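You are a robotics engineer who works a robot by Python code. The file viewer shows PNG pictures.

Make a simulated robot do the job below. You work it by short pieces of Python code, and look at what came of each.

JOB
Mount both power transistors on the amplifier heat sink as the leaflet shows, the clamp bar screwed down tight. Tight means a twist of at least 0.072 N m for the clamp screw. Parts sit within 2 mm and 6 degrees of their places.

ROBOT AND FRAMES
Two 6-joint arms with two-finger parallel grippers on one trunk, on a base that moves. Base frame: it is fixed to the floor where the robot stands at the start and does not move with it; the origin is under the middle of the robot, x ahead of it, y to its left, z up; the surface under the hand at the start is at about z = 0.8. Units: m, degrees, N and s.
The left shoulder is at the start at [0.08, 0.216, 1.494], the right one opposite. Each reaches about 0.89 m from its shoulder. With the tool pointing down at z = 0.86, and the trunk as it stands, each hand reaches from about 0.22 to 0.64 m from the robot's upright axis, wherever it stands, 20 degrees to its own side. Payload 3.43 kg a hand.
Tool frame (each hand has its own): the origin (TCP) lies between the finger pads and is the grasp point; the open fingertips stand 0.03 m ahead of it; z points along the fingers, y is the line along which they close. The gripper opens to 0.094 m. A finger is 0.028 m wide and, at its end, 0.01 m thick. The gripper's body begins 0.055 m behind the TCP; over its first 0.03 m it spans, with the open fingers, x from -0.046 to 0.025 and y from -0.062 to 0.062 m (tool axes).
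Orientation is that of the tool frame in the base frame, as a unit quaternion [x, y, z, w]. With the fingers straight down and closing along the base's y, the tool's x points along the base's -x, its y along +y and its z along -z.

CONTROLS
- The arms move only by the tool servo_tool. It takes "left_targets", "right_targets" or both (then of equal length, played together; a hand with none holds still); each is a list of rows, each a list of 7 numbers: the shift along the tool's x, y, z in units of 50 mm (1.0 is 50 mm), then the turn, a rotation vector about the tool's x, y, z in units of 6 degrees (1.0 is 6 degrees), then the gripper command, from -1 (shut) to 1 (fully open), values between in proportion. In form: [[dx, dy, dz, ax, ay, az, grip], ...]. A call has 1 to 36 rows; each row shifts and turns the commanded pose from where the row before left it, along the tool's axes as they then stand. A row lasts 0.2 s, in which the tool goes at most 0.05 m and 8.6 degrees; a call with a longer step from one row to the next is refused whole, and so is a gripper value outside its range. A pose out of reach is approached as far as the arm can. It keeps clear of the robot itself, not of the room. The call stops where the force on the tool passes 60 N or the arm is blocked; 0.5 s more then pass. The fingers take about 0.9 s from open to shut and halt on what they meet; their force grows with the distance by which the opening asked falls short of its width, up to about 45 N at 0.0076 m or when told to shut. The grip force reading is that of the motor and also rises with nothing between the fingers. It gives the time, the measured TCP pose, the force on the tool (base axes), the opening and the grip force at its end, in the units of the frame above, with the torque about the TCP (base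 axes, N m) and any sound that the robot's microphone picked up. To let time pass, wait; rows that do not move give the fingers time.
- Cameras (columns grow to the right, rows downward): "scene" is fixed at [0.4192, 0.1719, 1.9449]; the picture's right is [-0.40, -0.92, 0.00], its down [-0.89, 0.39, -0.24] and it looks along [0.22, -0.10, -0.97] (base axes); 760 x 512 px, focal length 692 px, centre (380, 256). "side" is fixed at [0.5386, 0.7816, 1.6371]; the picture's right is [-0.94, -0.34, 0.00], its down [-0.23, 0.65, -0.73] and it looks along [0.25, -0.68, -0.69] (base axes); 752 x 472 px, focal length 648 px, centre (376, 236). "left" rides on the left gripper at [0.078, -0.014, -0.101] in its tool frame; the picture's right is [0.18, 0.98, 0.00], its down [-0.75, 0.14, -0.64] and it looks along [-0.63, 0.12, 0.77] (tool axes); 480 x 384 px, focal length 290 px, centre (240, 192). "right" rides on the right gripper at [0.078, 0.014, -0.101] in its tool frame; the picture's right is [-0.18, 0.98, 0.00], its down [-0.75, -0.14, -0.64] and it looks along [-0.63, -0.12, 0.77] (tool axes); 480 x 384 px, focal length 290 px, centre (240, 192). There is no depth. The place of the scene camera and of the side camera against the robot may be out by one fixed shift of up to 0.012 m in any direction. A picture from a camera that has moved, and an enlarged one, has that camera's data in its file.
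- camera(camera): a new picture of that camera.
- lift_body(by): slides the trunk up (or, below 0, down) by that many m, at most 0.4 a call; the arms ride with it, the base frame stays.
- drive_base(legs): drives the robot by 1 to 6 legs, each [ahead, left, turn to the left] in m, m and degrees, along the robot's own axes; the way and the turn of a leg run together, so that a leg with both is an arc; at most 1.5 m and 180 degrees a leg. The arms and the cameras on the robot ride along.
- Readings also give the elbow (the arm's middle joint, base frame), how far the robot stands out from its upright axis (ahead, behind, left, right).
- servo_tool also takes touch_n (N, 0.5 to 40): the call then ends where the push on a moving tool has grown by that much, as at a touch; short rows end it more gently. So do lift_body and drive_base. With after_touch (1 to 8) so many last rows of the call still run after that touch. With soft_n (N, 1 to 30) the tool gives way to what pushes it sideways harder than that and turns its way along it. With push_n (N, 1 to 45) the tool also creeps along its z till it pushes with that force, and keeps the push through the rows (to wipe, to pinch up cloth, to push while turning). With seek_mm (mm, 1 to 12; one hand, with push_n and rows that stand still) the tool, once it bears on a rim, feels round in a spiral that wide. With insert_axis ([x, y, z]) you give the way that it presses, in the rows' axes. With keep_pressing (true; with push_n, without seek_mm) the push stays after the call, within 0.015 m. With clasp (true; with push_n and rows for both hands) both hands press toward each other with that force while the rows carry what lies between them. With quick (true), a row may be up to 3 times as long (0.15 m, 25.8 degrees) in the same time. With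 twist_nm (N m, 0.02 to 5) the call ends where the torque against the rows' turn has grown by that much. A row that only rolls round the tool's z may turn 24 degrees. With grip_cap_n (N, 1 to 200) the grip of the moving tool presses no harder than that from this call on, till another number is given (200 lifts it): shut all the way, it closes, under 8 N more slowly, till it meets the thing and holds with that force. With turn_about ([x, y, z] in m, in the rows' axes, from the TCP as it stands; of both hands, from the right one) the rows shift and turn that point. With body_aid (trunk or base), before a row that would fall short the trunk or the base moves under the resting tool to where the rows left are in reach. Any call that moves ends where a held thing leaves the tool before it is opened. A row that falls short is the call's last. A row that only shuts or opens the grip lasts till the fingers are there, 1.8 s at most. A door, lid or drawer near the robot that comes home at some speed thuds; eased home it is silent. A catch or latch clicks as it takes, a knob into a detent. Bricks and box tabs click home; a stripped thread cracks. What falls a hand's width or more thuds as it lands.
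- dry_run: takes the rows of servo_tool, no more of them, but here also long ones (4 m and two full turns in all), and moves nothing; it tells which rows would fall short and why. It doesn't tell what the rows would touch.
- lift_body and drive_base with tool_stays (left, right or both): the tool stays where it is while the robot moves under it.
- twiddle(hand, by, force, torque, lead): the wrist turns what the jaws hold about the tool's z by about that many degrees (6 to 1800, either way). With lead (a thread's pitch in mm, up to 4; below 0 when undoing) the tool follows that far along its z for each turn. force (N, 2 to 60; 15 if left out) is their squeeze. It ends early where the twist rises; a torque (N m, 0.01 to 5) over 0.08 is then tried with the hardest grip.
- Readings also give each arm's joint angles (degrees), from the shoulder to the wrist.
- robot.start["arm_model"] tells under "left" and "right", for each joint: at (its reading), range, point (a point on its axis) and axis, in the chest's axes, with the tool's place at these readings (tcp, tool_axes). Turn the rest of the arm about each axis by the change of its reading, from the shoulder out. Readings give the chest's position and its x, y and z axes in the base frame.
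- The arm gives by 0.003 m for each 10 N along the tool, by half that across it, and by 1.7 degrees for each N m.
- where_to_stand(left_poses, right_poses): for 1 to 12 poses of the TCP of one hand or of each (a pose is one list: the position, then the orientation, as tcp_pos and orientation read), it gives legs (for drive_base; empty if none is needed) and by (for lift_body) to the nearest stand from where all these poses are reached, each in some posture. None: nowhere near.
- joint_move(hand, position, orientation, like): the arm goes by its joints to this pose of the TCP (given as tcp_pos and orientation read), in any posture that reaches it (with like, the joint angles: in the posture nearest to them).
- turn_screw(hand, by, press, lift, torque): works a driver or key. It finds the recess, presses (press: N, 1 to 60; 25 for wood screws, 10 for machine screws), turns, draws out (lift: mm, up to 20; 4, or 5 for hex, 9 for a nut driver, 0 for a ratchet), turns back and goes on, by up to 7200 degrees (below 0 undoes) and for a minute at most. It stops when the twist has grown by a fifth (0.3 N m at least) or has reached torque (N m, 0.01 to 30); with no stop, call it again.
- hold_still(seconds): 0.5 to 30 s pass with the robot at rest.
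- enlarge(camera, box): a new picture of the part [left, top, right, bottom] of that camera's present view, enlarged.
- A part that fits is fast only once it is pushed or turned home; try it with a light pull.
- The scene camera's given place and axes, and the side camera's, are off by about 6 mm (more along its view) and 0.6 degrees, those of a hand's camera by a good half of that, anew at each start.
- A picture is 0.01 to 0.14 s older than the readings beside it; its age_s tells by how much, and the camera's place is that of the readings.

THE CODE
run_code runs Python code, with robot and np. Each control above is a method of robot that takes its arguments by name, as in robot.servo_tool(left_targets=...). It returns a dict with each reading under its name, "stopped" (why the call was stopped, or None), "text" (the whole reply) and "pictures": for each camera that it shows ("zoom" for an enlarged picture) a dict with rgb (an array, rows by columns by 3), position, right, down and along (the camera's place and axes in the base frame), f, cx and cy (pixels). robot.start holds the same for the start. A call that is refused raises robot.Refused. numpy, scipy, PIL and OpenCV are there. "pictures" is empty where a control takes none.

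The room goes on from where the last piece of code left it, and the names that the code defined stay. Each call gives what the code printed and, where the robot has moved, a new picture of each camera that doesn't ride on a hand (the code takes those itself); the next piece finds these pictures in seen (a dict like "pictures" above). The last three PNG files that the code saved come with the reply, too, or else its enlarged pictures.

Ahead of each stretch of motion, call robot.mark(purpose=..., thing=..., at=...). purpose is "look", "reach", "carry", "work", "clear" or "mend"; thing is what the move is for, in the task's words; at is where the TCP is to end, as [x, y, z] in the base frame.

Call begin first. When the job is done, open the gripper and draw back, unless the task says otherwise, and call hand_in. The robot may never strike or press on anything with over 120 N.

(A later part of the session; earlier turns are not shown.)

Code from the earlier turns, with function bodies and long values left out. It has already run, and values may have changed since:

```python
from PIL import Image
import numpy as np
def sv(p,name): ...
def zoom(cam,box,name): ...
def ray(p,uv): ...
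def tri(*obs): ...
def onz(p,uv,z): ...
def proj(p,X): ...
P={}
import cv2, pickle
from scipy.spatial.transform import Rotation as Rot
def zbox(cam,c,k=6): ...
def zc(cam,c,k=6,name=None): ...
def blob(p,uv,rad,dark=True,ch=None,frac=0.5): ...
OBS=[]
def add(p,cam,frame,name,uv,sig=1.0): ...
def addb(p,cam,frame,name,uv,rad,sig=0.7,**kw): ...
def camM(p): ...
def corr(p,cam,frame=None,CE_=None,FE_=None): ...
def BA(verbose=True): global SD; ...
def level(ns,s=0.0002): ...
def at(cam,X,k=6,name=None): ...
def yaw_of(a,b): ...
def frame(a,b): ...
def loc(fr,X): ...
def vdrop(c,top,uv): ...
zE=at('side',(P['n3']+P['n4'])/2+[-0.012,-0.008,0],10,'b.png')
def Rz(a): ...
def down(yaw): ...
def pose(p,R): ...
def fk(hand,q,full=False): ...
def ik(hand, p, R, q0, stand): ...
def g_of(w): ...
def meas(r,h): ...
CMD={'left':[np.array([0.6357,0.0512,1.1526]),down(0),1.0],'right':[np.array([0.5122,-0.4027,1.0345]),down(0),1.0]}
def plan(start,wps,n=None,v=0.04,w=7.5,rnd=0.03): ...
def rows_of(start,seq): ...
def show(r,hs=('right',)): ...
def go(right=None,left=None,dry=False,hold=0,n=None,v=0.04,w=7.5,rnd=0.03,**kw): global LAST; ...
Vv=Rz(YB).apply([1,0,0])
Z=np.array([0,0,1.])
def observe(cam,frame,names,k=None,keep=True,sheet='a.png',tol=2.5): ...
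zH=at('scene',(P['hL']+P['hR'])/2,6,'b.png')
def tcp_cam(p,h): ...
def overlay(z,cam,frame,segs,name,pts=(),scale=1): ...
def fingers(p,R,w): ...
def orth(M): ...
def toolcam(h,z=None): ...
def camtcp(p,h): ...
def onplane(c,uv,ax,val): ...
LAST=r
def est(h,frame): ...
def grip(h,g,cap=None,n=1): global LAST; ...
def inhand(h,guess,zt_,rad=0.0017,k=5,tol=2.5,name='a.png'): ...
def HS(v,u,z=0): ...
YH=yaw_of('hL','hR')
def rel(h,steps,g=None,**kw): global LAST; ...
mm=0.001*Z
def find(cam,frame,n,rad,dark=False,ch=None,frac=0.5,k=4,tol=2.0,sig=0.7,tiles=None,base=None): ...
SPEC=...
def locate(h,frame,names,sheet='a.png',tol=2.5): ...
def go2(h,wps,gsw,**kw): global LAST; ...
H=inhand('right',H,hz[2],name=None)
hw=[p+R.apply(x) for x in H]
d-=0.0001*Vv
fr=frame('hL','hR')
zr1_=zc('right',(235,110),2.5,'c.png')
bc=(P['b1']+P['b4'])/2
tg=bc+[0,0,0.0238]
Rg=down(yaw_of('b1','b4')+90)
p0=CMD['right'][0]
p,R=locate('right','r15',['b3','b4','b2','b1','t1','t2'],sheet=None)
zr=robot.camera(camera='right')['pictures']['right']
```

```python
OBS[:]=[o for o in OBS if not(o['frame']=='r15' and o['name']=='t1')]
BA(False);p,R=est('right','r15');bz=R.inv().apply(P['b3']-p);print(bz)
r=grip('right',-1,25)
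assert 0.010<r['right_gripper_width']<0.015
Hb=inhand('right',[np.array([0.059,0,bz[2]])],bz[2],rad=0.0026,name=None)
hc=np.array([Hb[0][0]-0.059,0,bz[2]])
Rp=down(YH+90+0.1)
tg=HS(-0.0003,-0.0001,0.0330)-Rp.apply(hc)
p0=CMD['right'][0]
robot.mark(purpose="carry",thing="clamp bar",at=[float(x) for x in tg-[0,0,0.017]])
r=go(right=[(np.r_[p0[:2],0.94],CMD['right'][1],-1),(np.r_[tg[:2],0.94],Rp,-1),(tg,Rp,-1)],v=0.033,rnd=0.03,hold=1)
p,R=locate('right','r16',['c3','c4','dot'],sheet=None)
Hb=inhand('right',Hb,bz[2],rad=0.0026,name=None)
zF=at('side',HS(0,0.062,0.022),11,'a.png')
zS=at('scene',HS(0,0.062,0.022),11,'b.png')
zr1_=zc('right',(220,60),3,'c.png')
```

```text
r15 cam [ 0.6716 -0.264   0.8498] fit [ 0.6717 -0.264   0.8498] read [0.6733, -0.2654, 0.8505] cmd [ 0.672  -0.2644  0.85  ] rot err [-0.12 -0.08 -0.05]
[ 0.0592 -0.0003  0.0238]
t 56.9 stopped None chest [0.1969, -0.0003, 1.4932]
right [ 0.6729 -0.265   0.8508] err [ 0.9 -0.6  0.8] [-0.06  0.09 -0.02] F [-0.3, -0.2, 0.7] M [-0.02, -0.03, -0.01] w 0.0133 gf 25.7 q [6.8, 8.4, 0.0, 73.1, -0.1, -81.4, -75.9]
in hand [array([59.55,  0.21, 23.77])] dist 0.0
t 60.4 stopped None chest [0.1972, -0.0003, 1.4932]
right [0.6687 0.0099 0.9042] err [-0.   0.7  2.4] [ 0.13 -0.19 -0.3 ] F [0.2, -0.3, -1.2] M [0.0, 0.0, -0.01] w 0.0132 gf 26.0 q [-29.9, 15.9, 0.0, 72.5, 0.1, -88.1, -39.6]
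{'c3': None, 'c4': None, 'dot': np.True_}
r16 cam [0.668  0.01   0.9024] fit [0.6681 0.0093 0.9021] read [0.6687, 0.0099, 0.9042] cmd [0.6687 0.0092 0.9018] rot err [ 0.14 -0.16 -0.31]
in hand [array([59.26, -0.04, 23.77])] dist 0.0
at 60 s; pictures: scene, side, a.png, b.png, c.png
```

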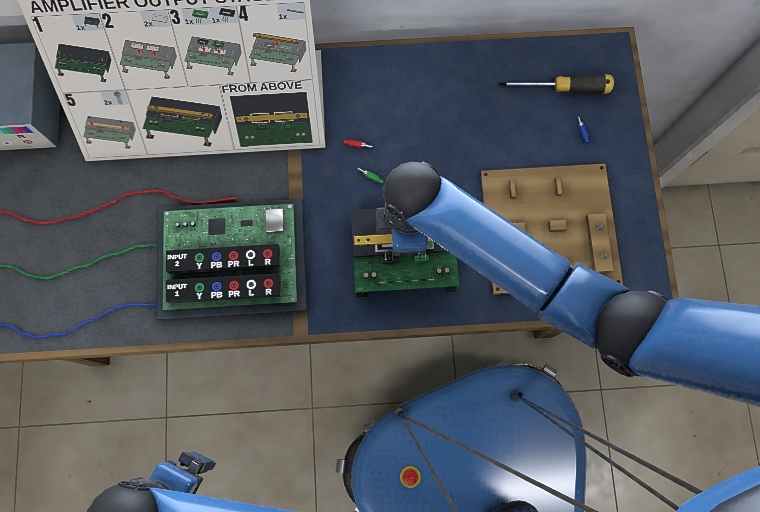

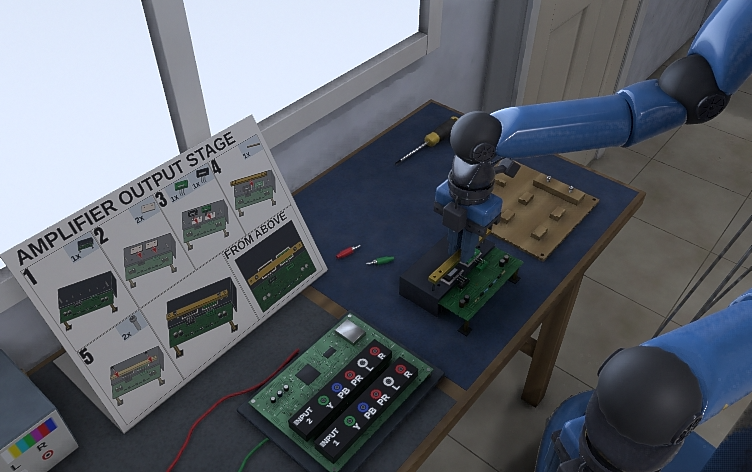

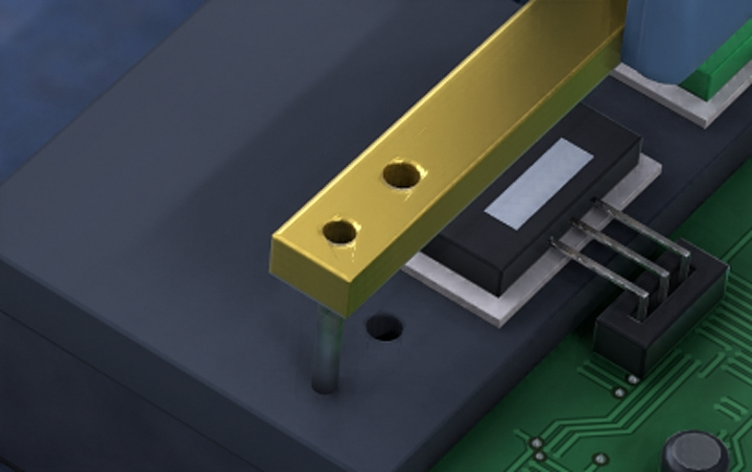

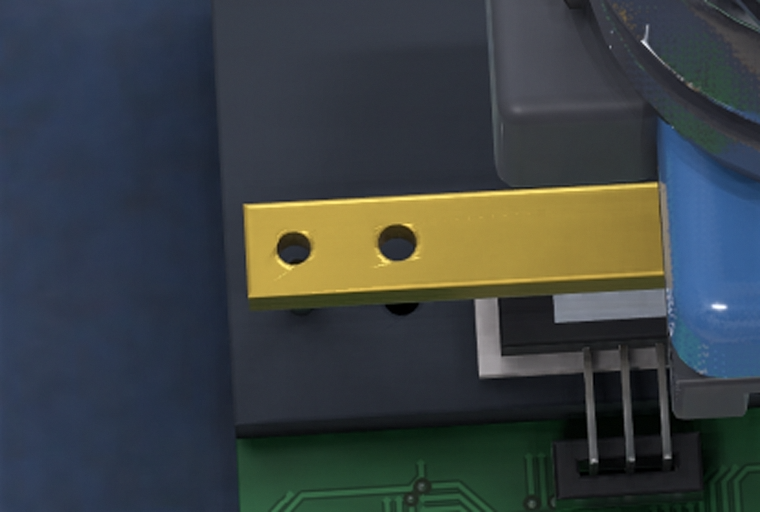

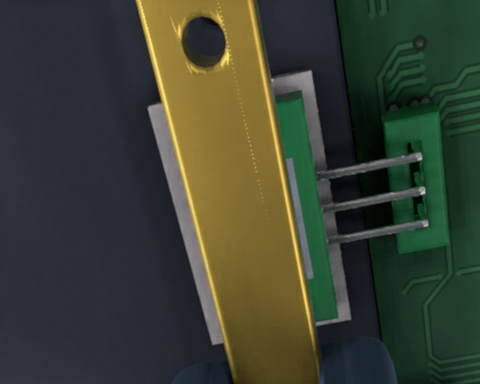

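```python
add(zH,'scene',0,'via',(559.8,362.8),0.8);add(zE,'side',0,'via',(526.8,342),1.2);add(zr1_,'right','r16','via',(420.3,43.8),0.8)
add(zH,'scene',0,'gsock_nr',(529.5,364),1.0);add(zE,'side',0,'gsock_nr',(508.5,337),1.5);add(zr1_,'right','r16','gsock_nr',(439.5,108),1.5)
add(zH,'scene',0,'gsock_nl',(449.3,368),1.0);add(zE,'side',0,'gsock_nl',(438,412),1.5);add(zr1_,'right','r16','gsock_nl',(449,245),1.5)
BA();p,R=est('right','r16');fr=frame('hL','hR')
cF,cS,ch=corr(zF,'side'),corr(zS,'scene'),corr(zr1_,'right','r16')
B={}
for n,a,b,ra,rb in [('b1',(294,248),(339,232),16,14),('b2',(397,242),(401,175),19,16)]:
    a2=blob(zS,a,ra,ch=0)[0];b2=blob(zF,b,rb,ch=0)[0];x,e=tri((cS,a2),(cF,b2));B[n]=x;print(n,a2,b2,loc(fr,x),e,(R.inv().apply(x-p)*1000).round(2))
for n,a,b in [('fl',(243.5,203.5),(273,235)),('nl',(248.5,298.5),(349.5,282))]:
    x,e=tri((cS,a),(cF,b));print(n,loc(fr,x),e)
c3_=blob(zr1_,(204,42),23,ch=0)[0];print(c3_)
for dz in(0.032,0.033,0.034):print(dz,loc(fr,onz(ch,c3_,fr[0][2]+dz)))
print({k:loc(fr,P[k]) for k in['dL','dR']})
zF2=at('side',HS(0,-0.066,0.025),12,'a.png')
```

```text
rms 0.3546177339514557
scene [3.  0.1 0.1] [-0.16  0.29  0.07] sd [3.8 3.6 2.3]
side [ 1.9 -4.8  0.5] [ 0.02 -0.18 -0.1 ] sd [1.9 2.1 2.5]
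left [4.  0.4 2. ] [ 0.07  0.92 -0.07] sd [0.2 0.7 0.9]
right [0.7 2.7 0.9] [0.12 0.23 0.06] sd [0.2 0.7 0.9]
r4 [ 0.09  0.56 -0.55] [ 0.   -0.   -0.03]
r5 [-0.02 -0.41  1.22] [0.02 0.01 0.  ]
r6 [-0.24  1.12  0.33] [0.04 0.01 0.02]
r7 [-0.55  0.14  0.42] [ 0.02  0.01 -0.03]
r8 [ 0.49  0.59 -0.36] [ 0.01 -0.02  0.05]
r9 [-0.18 -0.99  0.29] [-0.04  0.   -0.02]
r16 cam [0.668  0.01   0.9024] fit [0.6681 0.0094 0.902 ] read [0.6687, 0.0099, 0.9042] cmd [0.6687 0.0092 0.9018] rot err [ 0.14 -0.16 -0.3 ]
b1 [293.9269 248.4455] [339.4754 232.5809] [-0.5 74.3 33.7] [np.float64(0.06), np.float64(0.06)] [-73.81   0.08  23.52]
b2 [397.2302 242.8675] [401.3073 175.9499] [-0.6 59.3 33.6] [np.float64(0.04), np.float64(0.04)] [-58.82   0.08  23.56]
fl [ 6.5 81.2 34. ] [np.float64(0.05), np.float64(0.05)]
nl [-7.6 81.3 33.8] [np.float64(0.13), np.float64(0.13)]
[203.7229  41.9595]
0.032 [ -1.  -58.6  32. ]
0.033 [ -1.1 -58.7  33. ]
0.034 [ -1.2 -58.9  34. ]
{'dL': array([-0.1, 73.9, 20.7]), 'dR': array([ -0. , -74.2,  20.7])}
at 60 s; pictures: a.png
```

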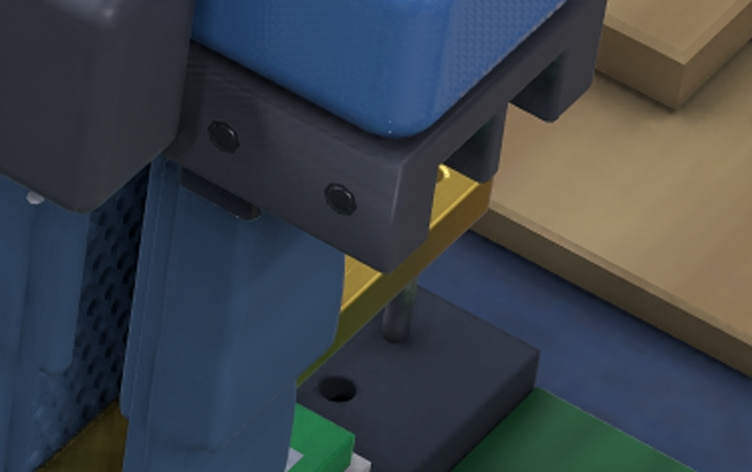

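```python
def relR(h,steps,**kw):
    """steps: (shift in base, turn in base as rotvec degrees)"""
    global LAST
    p_,R_,g=CMD[h];seq=[]
    for s,w in steps:
        p_=p_+s;R_=Rot.from_rotvec(np.radians(w))*R_;seq.append((p_,R_,g))
    r=robot.servo_tool(**{h+'_targets':rows_of(CMD[h],seq)},**kw);LAST=r;CMD[h]=list(seq[-1]);show(r,[h])
    if r['stopped']:CMD[h][0]=(meas(r,h)[0]+camtcp(robot.camera(camera=h)['pictures'][h],h)[0])/2
    return r
CMD['right'][0]=p.copy();O=np.zeros(3)
d=fr[1]@np.array([0.0008,-0.00035,0])
r=relR('right',[(d-1.2*mm,[0,0,0.27])]+[(-x*mm,O) for x in [1.5,1.8,2,2.5,2.5,2.2,1.6,1.2,0.8,0.6,0.5,0.5]],touch_n=5)
p,R=locate('right','r17',['dot'],sheet=None)
zF=at('side',HS(0,0.062,0.015),11,'a.png')
zF2=at('side',HS(0,-0.066,0.015),11,'b.png')
zr1_=zc('right',(220,60),3,'c.png')
print('bar top',loc(fr,p+R.apply([0,0,0.0236])))
```

```text
t 63.4 stopped stopped in row 12 (right hand): the force on the tool changed by as much as was asked; the commanded pose now lies on the row's line, as far along as the tool got chest [0.1973, -0.0003, 1.4932]
right [0.6712 0.0092 0.8864] err [2.4 0.4 3.3] [ 0.13 -0.19 -0.06] F [-0.2, 0.1, -1.6] M [0.02, 0.04, -0.01] w 0.0132 gf 26.3 q [-29.9, 16.6, 0.0, 68.3, 0.0, -84.8, -40.2]
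{'dot': np.True_}
r17 cam [0.6699 0.0097 0.8856] fit [0.6692 0.0092 0.8852] read [0.6712, 0.0092, 0.8864] cmd [0.6706 0.0095 0.886 ] rot err [ 0.1  -0.03 -0.03]
bar top [ 0.1  0.6 16.6]
at 63 s; pictures: scene, side, a.png, b.png, c.png
```

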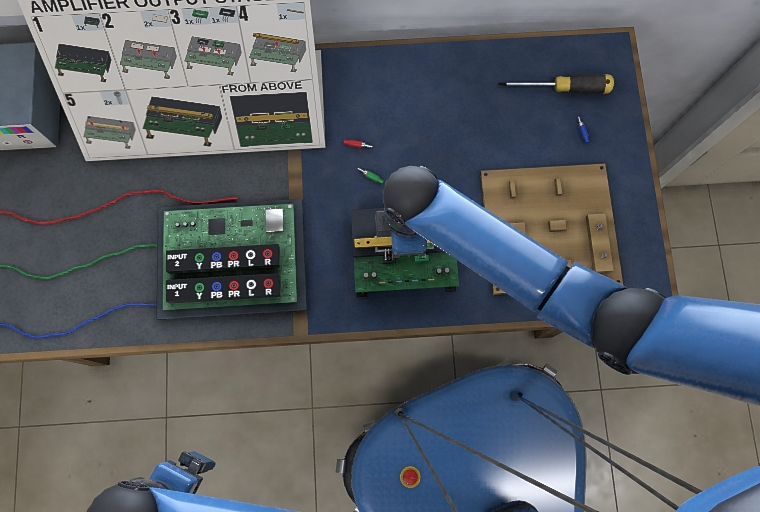

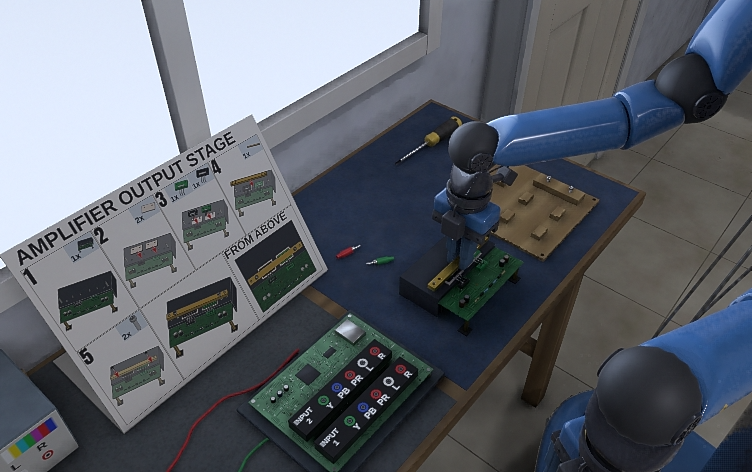

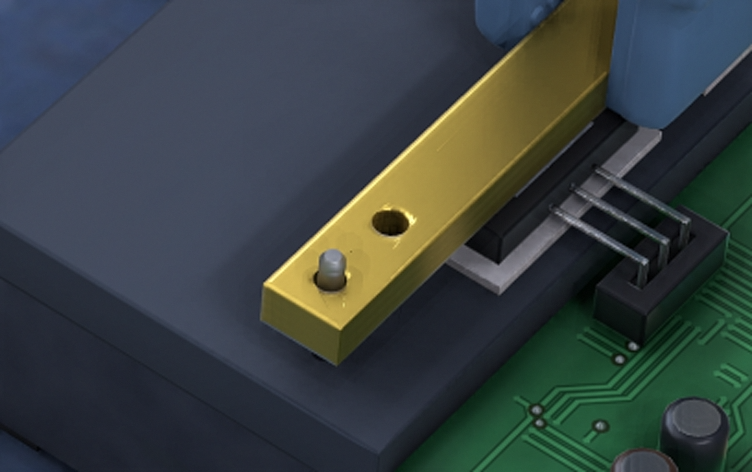

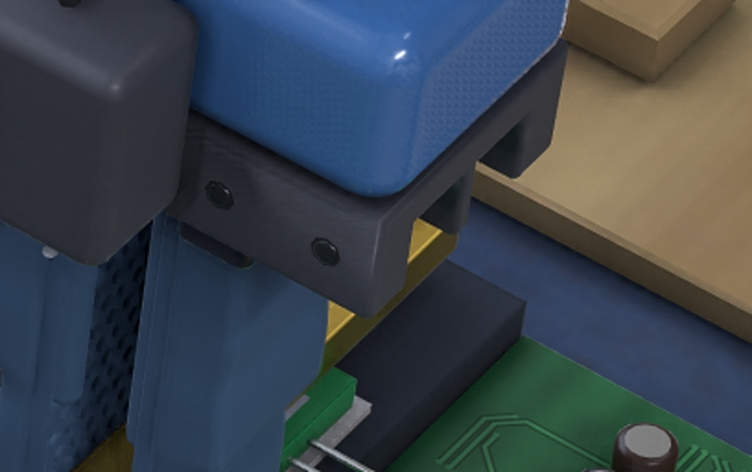

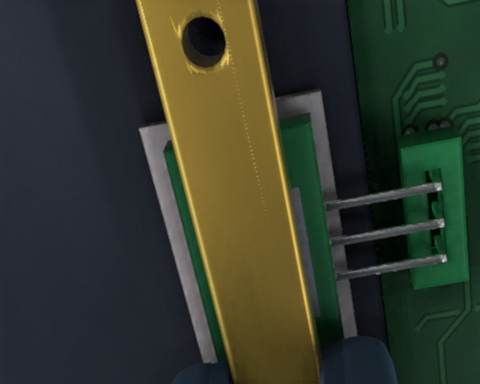

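```python
zG=at('side',(P['s1']+P['s2'])/2-[0,0,0.004],14,'a.png')
print(P['s1'],P['s2'])
zl=zoom("scene",[70,85,145,150],'b.png')
```

```text
[ 0.565  -0.3073  0.8296] [ 0.5177 -0.2896  0.83  ]
at 63 s; pictures: a.png, b.png
```

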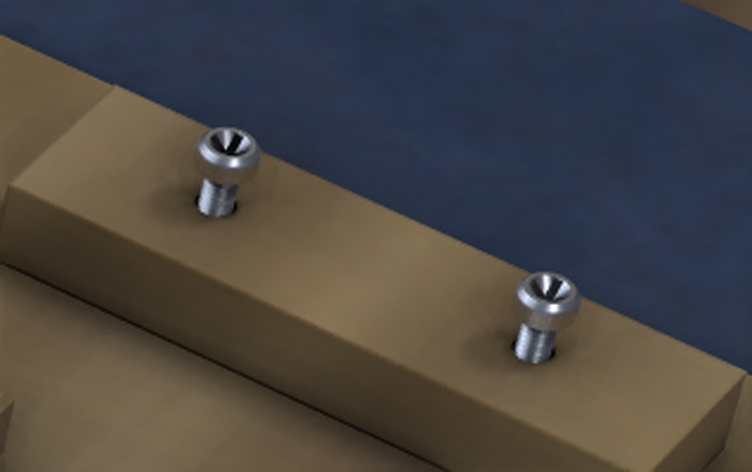

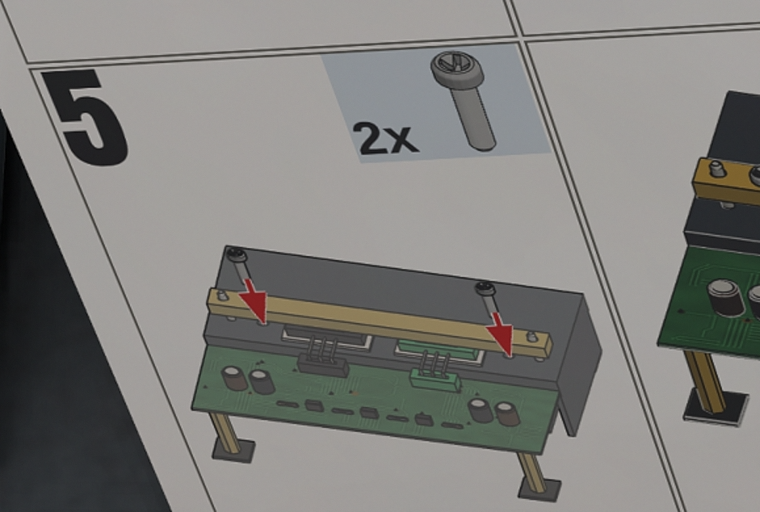

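```python
zS=at('scene',(P['s1']+P['s2'])/2,12,'a.png')
OBS[:]=[o for o in OBS if o['name'] not in('s1','s2')]
cS=corr(zS,'scene');print(proj(cS,P['s1']),proj(cS,P['s2']))
cG=corr(zG,'side');print(proj(cG,P['s1']),proj(cG,P['s2']))
```

```text
[356.9913  89.7729] [406.8564 439.9107]
[227.7494 150.3247] [549.1302 295.0048]
at 63 s; pictures: a.png
```

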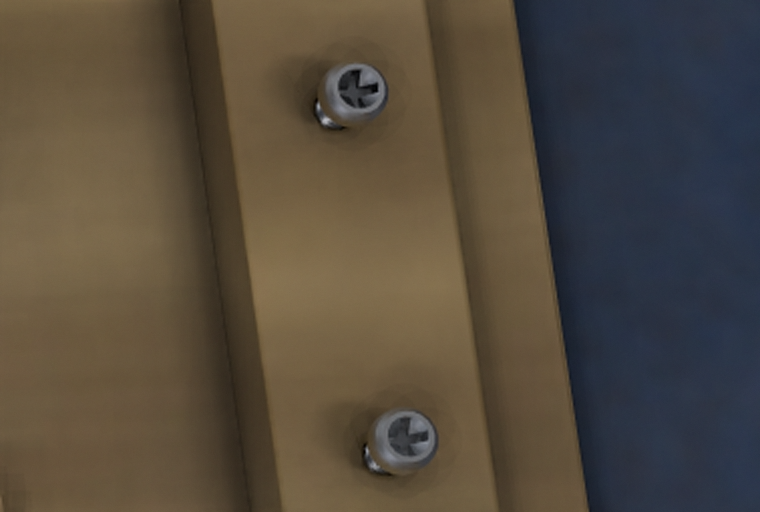

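```python
add(zS,'scene',0,'s1',(359,89),1.5);add(zS,'scene',0,'s2',(408.5,436),1.5)
add(zG,'side',0,'s1',(229,143),1.5);add(zG,'side',0,'s2',(549.5,288),1.5)
BA(False);print(P['s1'],P['s2']);cG=corr(zG,'side')
print('head low edge, block',vdrop(cG,P['s1'],(225,166)),vdrop(cG,P['s1'],(216,205)))
CMD['right'][0]=p.copy()
tg=P['s1']+[0,0,0.0245]
robot.mark(purpose="clear",thing="clamp bar",at=[float(p[0]),float(p[1]),0.92])
r=grip('right',g_of(0.022))
robot.mark(purpose="reach",thing="first clamp screw",at=[float(x) for x in tg])
Rg=down(YH+90);p0=CMD['right'][0]
r=go2('right',[(np.r_[p0[:2],0.93],CMD['right'][1],0),(np.r_[tg[:2],0.92],Rg,0),(tg,Rg,g_of(0.022))],0.35,v=0.037,hold=1)
zF=at('side',P['s1'],12,'a.png')
zS=at('scene',HS(-0.005,0.0,0.004),7,'b.png')
zr=zc('right',(235,140),4,'c.png')
print(proj(corr(zr,'right'),P['s1']))
```

```text
[ 0.5649 -0.307   0.8311] [ 0.518  -0.2895  0.8312]
head low edge, block -0.004053267945812289 -0.011106714973891041
t 64.1 stopped None chest [0.1971, -0.0002, 1.4932]
right [0.6714 0.0094 0.8862] err [2.2 0.2 1. ] [ 0.13 -0.19 -0.06] F [0.0, -0.2, -1.1] M [0.01, 0.0, 0.0] w 0.0225 gf 0.0 q [-29.9, 16.7, 0.0, 68.2, 0.0, -84.7, -40.2]
t 67.3 stopped None chest [0.197, -0.0004, 1.4932]
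right [ 0.5652 -0.3068  0.8547] err [ 0.3  0.2 -0.9] [-0.09 -0.07 -0.11] F [0.1, 0.4, 0.1] M [0.01, 0.01, 0.01] w 0.0225 gf 0.1 q [17.5, -7.4, 0.0, 91.6, 0.0, -84.3, -87.1]
[245.7667 239.7953]
at 67 s; pictures: scene, side, a.png, b.png, c.png
```

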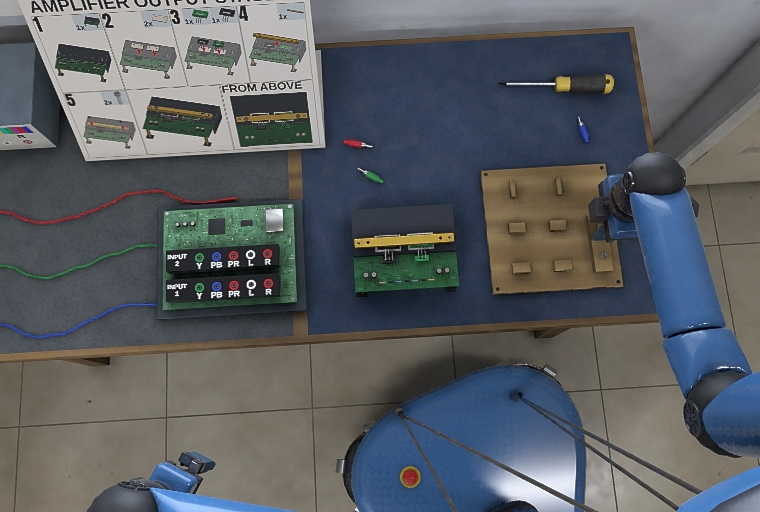

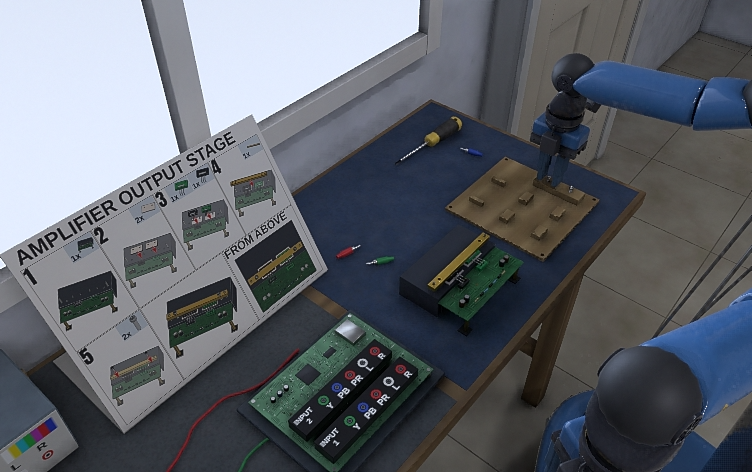

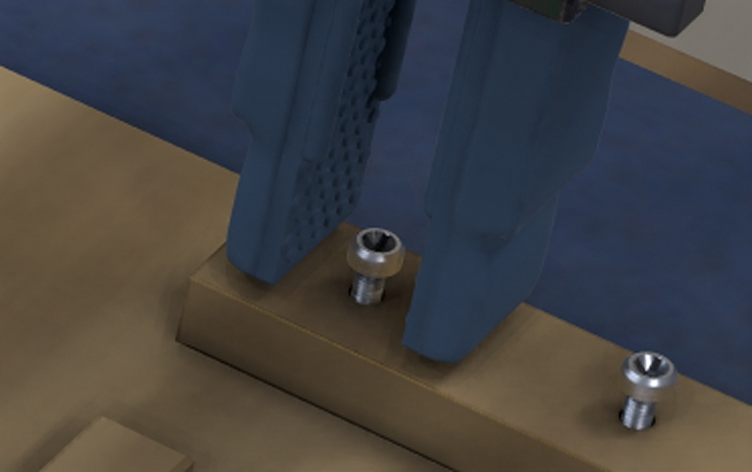

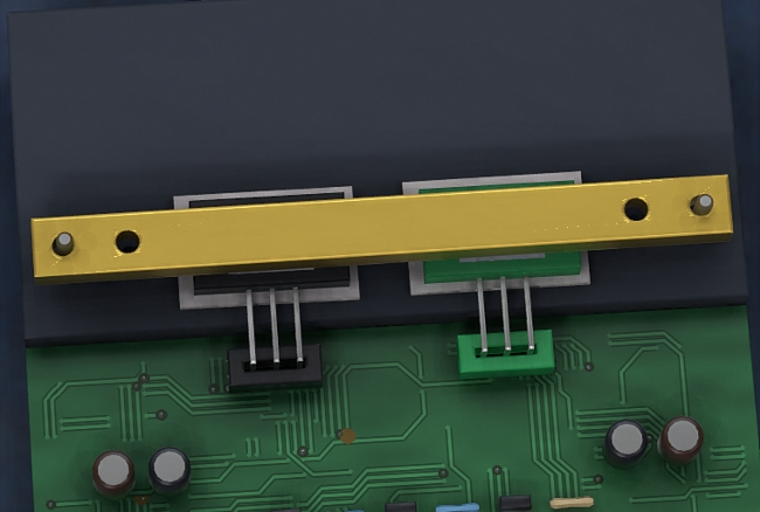

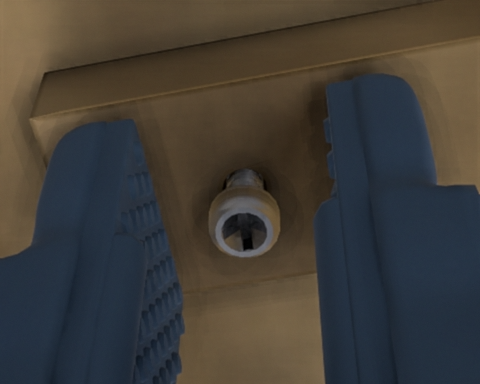

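```python
P['BL']=HS(0,0.059,0.016);P['BR']=HS(0,-0.059,0.016)
for n in['BL','BR']:
    SPEC[n]=dict(rad=0.0026,dark=True,ch=0);tl=[]
    print(find('scene',0,n,k=8,tiles=tl,**SPEC[n]),find('side',0,n,k=8,tiles=tl,**SPEC[n]))
BA(False);fr=frame('hL','hR');print({k:loc(fr,P[k]) for k in['BL','BR']})
hx=onplane(corr(toolcam('right',zr),'right'),(244.5,232),2,0.0242);print('head in tool',hx)
r=grip('right',-1,15)
assert 0.006<r['right_gripper_width']<0.011
Rp=down(YH+90)
tg=P['BL']+[0,0,0.004+0.0237]-Rp.apply([hx[0],0,hx[2]])-0.0003*Vv
p0=CMD['right'][0]
robot.mark(purpose="carry",thing="first clamp screw",at=[float(x) for x in tg-[0,0,0.02]])
r=go(right=[(np.r_[p0[:2],0.945],CMD['right'][1],-1),(np.r_[tg[:2],0.945],Rp,-1),(tg,Rp,-1)],v=0.035,rnd=0.025,hold=1)
p,R=locate('right','r18',['c1','c2','dot'],sheet=None)
zF=at('side',P['BL']+[0,0,0.012],14,'a.png')
zS=at('scene',P['BL']+[0,0,0.012],12,'b.png')
zr=zc('right',(235,125),4,'c.png')
```

```text
True True
True True
{'BL': array([-0.3, 59.6, 15.8]), 'BR': array([  0.2, -58.4,  15.8])}
head in tool [-0.0009 -0.0009  0.0242]
t 68.7 stopped None chest [0.197, -0.0004, 1.4932]
right [ 0.5651 -0.3067  0.8566] err [0.2 0.3 1. ] [-0.16  0.03 -0.11] F [-0.7, 1.2, 0.1] M [0.01, -0.01, 0.01] w 0.0085 gf 15.4 q [17.4, -7.5, 0.0, 91.8, 0.0, -84.4, -87.0]
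t 72.5 stopped None chest [0.197, -0.0007, 1.4932]
right [0.6873 0.0651 0.9139] err [-1.4  1.2  1. ] [-0.13  0.19 -0.11] F [0.2, -0.4, -0.7] M [-0.02, 0.01, -0.02] w 0.0085 gf 15.2 q [-34.4, 24.5, 0.0, 61.1, 0.0, -85.7, -35.2]
{'c1': np.True_, 'c2': np.True_, 'dot': None}
r18 cam [0.6876 0.0643 0.9114] fit [0.687  0.0647 0.9116] read [0.6873, 0.0651, 0.9139] cmd [0.6887 0.0639 0.9129] rot err [-0.19  0.05 -0.12]
at 73 s; pictures: scene, side, a.png, b.png, c.png
```

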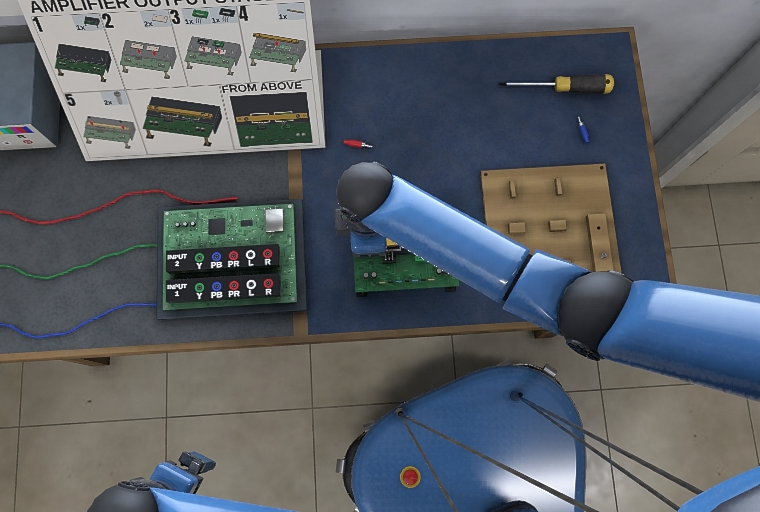

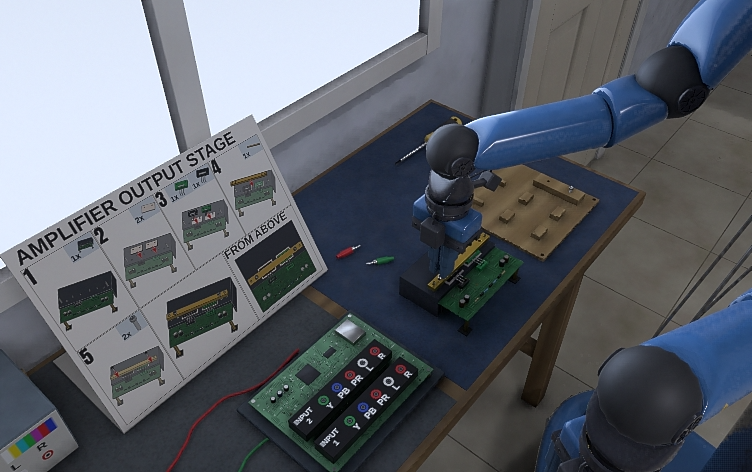

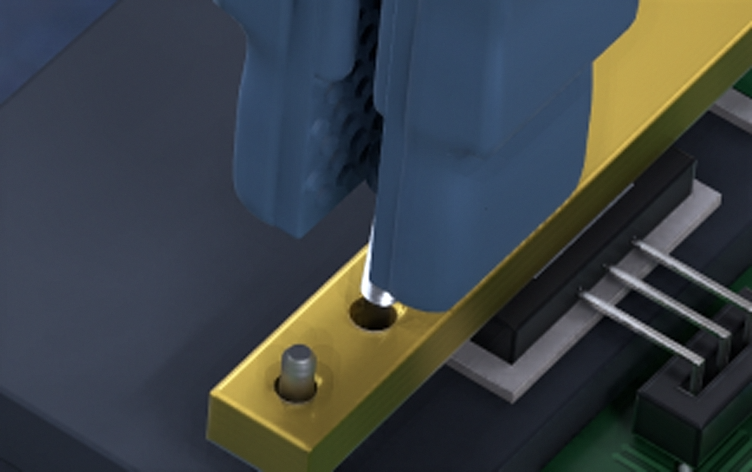

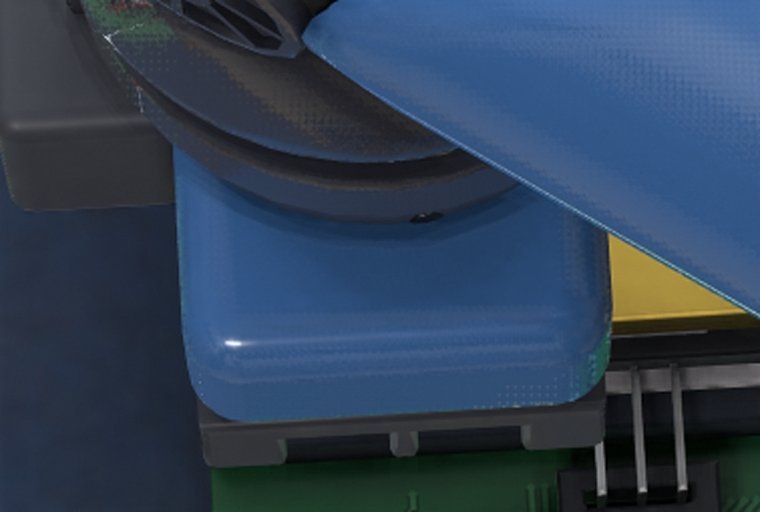

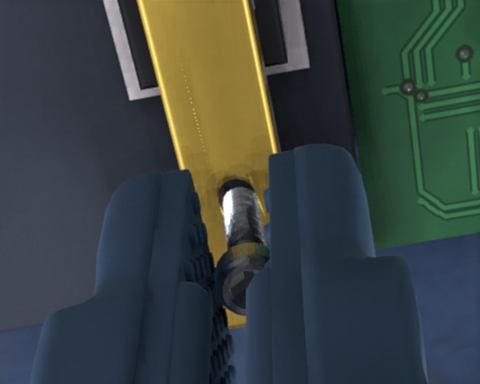

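```python
zr6=zc('right',(235,130),8);im=cv2.resize(np.asarray(zr6['rgb']).astype(np.uint8)[80:330,140:340],None,fx=3,fy=3,interpolation=cv2.INTER_CUBIC);Image.fromarray(im).save('c.png')
def circ(c,r,n=24,ax=None):
    pts=[np.array(c)+r*np.array([np.cos(a),np.sin(a),0]) for a in np.linspace(0,2*np.pi,n+1)];return list(zip(pts,pts[1:]))
ch,cF=corr(zr,'right','r18'),corr(zF,'side')
x,e=tri((ch,(240.5,202)),(cF,(381,292)));print(loc(fr,x),e,R.inv().apply(x-p)*1000,'hole',loc(fr,P['BL']),proj(ch,P['BL']),proj(cF,P['BL']))
print('head',onplane(corr(toolcam('right',zr),'right'),(250,288),2,0.0242))
overlay(zr6,'right','r18',circ(x,0.0025)+circ(P['BL'],0.00275),'a.png',scale=2)
overlay(zF,'side',0,circ(x,0.0025)+circ(P['BL'],0.00275),'b.png')
```

```text
[-0.7 58.9 19.4] [np.float64(0.22), np.float64(0.22)] [-0.2903 -1.6978 47.0772] hole [-0.2 59.6 15.8] [236.407  196.0449] [373.1695 314.8238]
head [-0.0006 -0.0001  0.0242]
at 73 s; pictures: c.png, a.png, b.png
```

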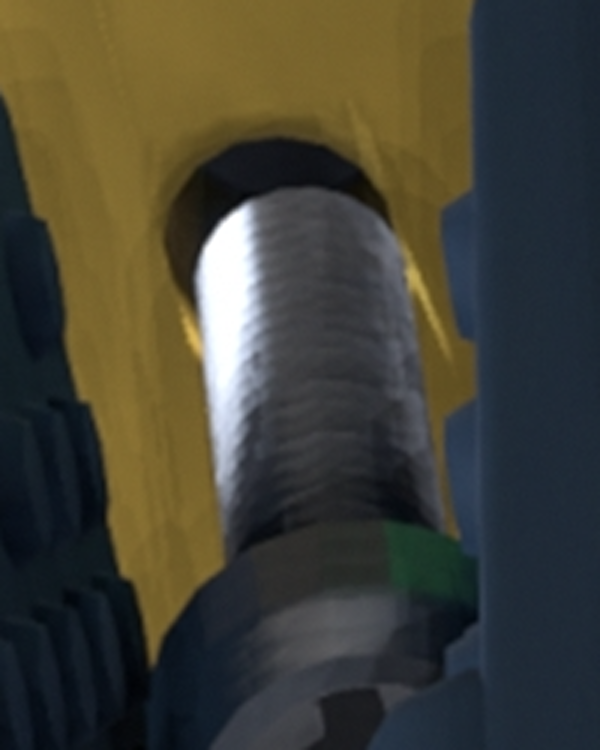

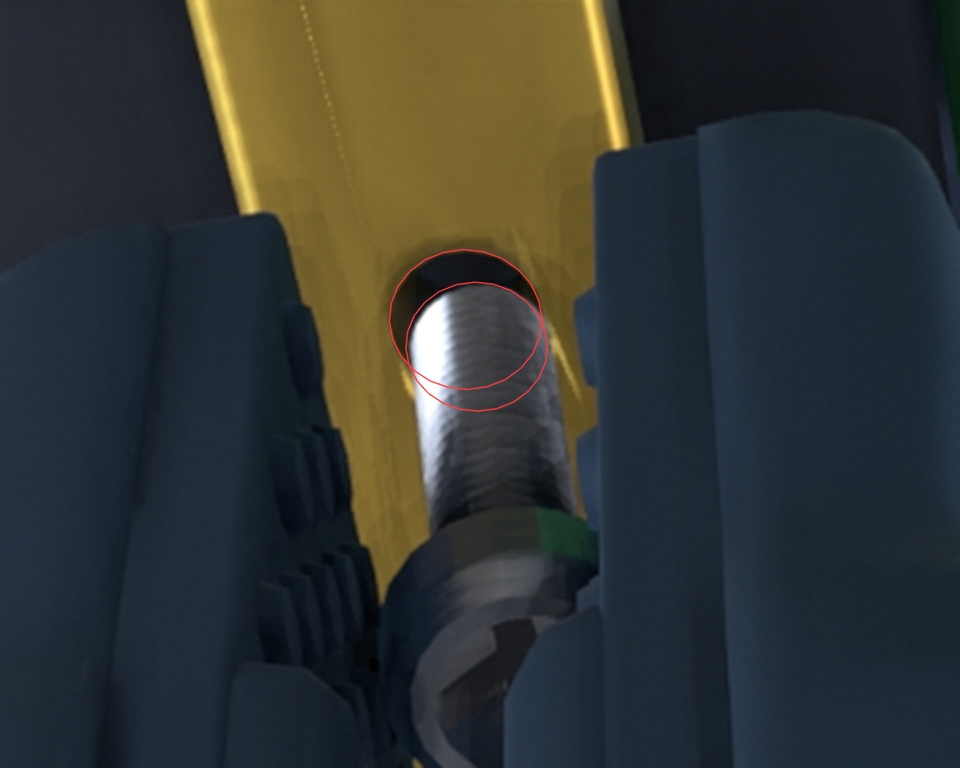

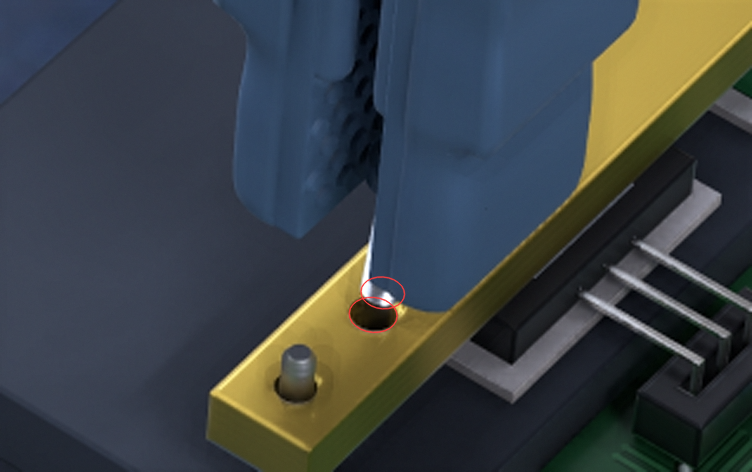

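```python
ct=corr(toolcam('right',zr6),'right')
def yline(uv,x0=-0.0005):return onplane(ct,uv,0,x0)*1000
# shank mid-line points from the 3x crop (crop origin 140,80)
for l,r_,row in [(197,410,280),(207,424,390),(222,440,510)]:
    print(row,yline(((l+r_)/2/3+140,row/3+80)))
print('head',[onplane(ct,uv,2,0.0242)*1000 for uv in [(412/2,690/2),(240,345),(248,345)]])
tipT=R.inv().apply(x-p)
segs=[]
for t in [0,0.25,0.5,0.82]:segs+=circ(tipT+(np.array([-0.0006,-0.0001,0.0242])-tipT)*t,0.0025)
segs+=circ([-0.0006,-0.0003,0.0275],0.00475)+circ([-0.0006,-0.0001,0.0242],0.0036)
overlay(toolcam('right',zr6),'right',None,segs,'a.png',scale=2)
```

```text
280 [-0.5    -1.5387 47.466 ]
390 [-0.5    -1.2066 41.9739]
510 [-0.5    -0.8083 36.2795]
head [array([-0.0021, -3.4859, 24.2   ]), array([-0.3961, -1.3775, 24.2   ]), array([-0.4888, -0.8814, 24.2   ])]
at 73 s; pictures: a.png
```

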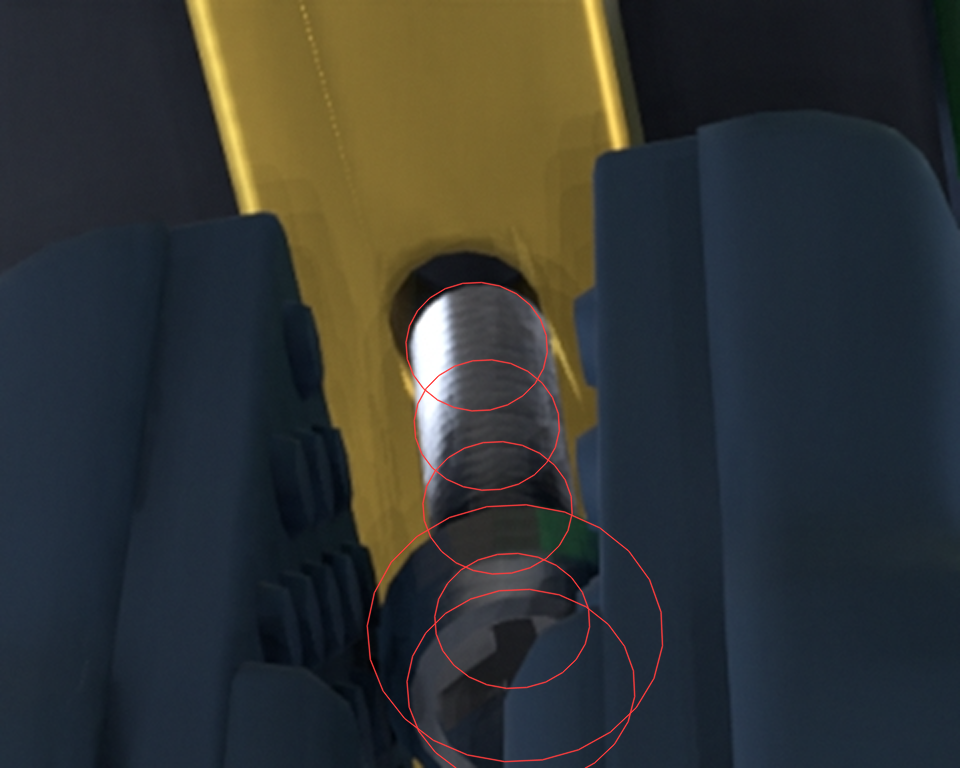

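```python
def about(h,ptT,R_new,pt_new):
    return pt_new-R_new.apply(ptT)
CMD['right'][0]=p.copy();R0c=CMD['right'][1]
tipT=np.array([-0.0004,-0.00155,0.0472]);tipW=p+R0c.apply(tipT)
sT=np.array([0.004,-0.065,1]);sT/=np.linalg.norm(sT);sW=R0c.apply(sT);ax=np.cross(sW,-Z);Rn_=Rot.from_rotvec(ax)*R0c
print(np.degrees(ax),Rn_.apply(sT))
tip1=tipW+fr[1]@np.array([0.00065,0.00045,-0.0012])
seq=[((tipW+tip1)/2-(Rot.from_rotvec(ax/2)*R0c).apply(tipT),Rot.from_rotvec(ax/2)*R0c,-1),(tip1-Rn_.apply(tipT),Rn_,-1)]
for s in [0.6,1.0,1.3,1.6,2,2.3,2.3,2.2,1.8,1.4,1.0,0.7]:seq.append((seq[-1][0]-s*mm,Rn_,-1))
r=robot.servo_tool(right_targets=rows_of(CMD['right'],seq),touch_n=3);LAST=r;CMD['right']=list(seq[-1]);show(r)
p,R=locate('right','r19',['c1','c2','dot'],sheet=None)
print('tip',loc(fr,p+R.apply(tipT)))
zF=at('side',P['BL']+[0,0,0.004],14,'a.png')
zr=zc('right',(235,125),4,'c.png')
```

```text
[ 1.5107  3.4031 -0.    ] [ 0. -0. -1.]
t 75.5 stopped None chest [0.197, -0.0002, 1.4932]
right [0.6922 0.0645 0.8939] err [1.7 0.8 1.7] [-0.18 -0.1  -0.04] F [0.7, 0.8, 0.0] M [0.01, -0.02, 0.01] w 0.0085 gf 16.1 q [-32.8, 27.7, 0.0, 52.5, 3.0, -82.2, -37.3]
{'c1': np.True_, 'c2': np.True_, 'dot': None}
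r19 cam [0.6912 0.0639 0.8944] fit [0.6912 0.0631 0.8938] read [0.6922, 0.0645, 0.8939] cmd [0.6905 0.0637 0.8922] rot err [-0.16 -0.04 -0.17]
tip [ 0.6 59.2  1.5]
at 76 s; pictures: scene, side, a.png, c.png
```

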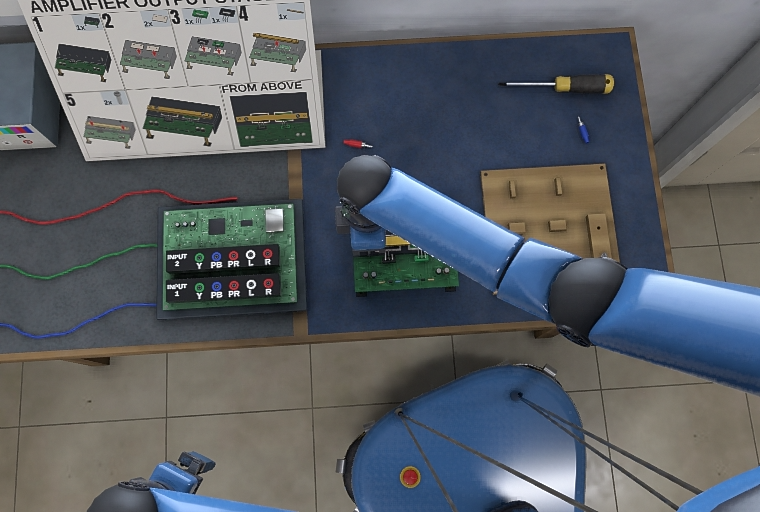

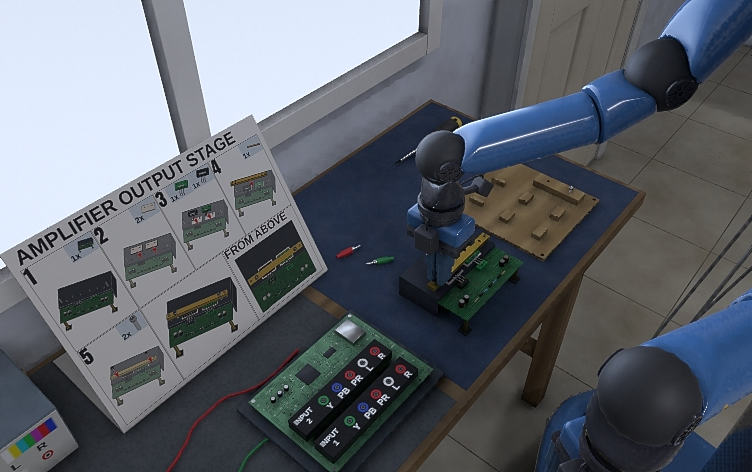

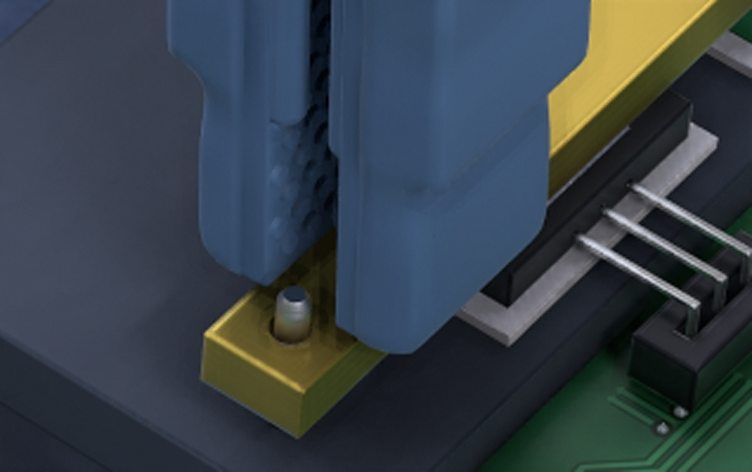

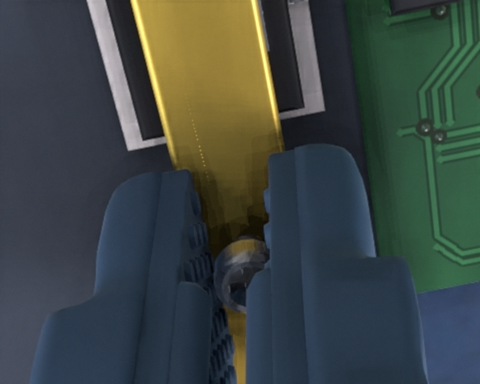

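```python
CMD['right'][0]=(p+CMD['right'][0])/2
tg=P['s2']+[0,0,0.0248]+0.0004*Vv
robot.mark(purpose="clear",thing="first clamp screw",at=[float(p[0]),float(p[1]),0.93])
r=grip('right',g_of(0.022))
robot.mark(purpose="reach",thing="second clamp screw",at=[float(x) for x in tg])
p0=CMD['right'][0]
r=go2('right',[(np.r_[p0[:2],0.94],CMD['right'][1],0),(np.r_[tg[:2],0.925],Rg,0),(tg,Rg,g_of(0.022))],0.35,v=0.038,hold=2)
zF=at('side',P['BL']+[0,0,0.002],14,'a.png')
zS=at('scene',P['BL']+[0,0,0.004],14,'b.png')
zr=zc('right',(235,140),4,'c.png')
print(proj(corr(zr,'right'),P['s2']),proj(corr(toolcam('right',zr),'right'),[0,0,0.0248]))
```

```text
t 76.3 stopped None chest [0.1971, -0.0002, 1.4932]
right [0.6924 0.0646 0.8936] err [1.6 1.2 0.6] [-0.18 -0.1  -0.04] F [0.4, 0.9, -0.2] M [0.01, -0.02, 0.02] w 0.0223 gf 0.0 q [-32.8, 27.8, 0.0, 52.3, 3.0, -82.2, -37.3]
t 80.1 stopped None chest [0.1968, -0.0003, 1.4932]
right [ 0.5209 -0.2893  0.8587] err [2.5 0.4 2.6] [-0.1   0.35  0.05] F [0.5, 0.0, -0.3] M [-0.03, -0.02, 0.02] w 0.0223 gf 0.1 q [16.6, -14.8, 0.0, 98.8, -0.2, -84.2, -86.3]
[253.4486 217.0392] [250.1659 221.7566]
at 80 s; pictures: scene, side, a.png, b.png, c.png
```

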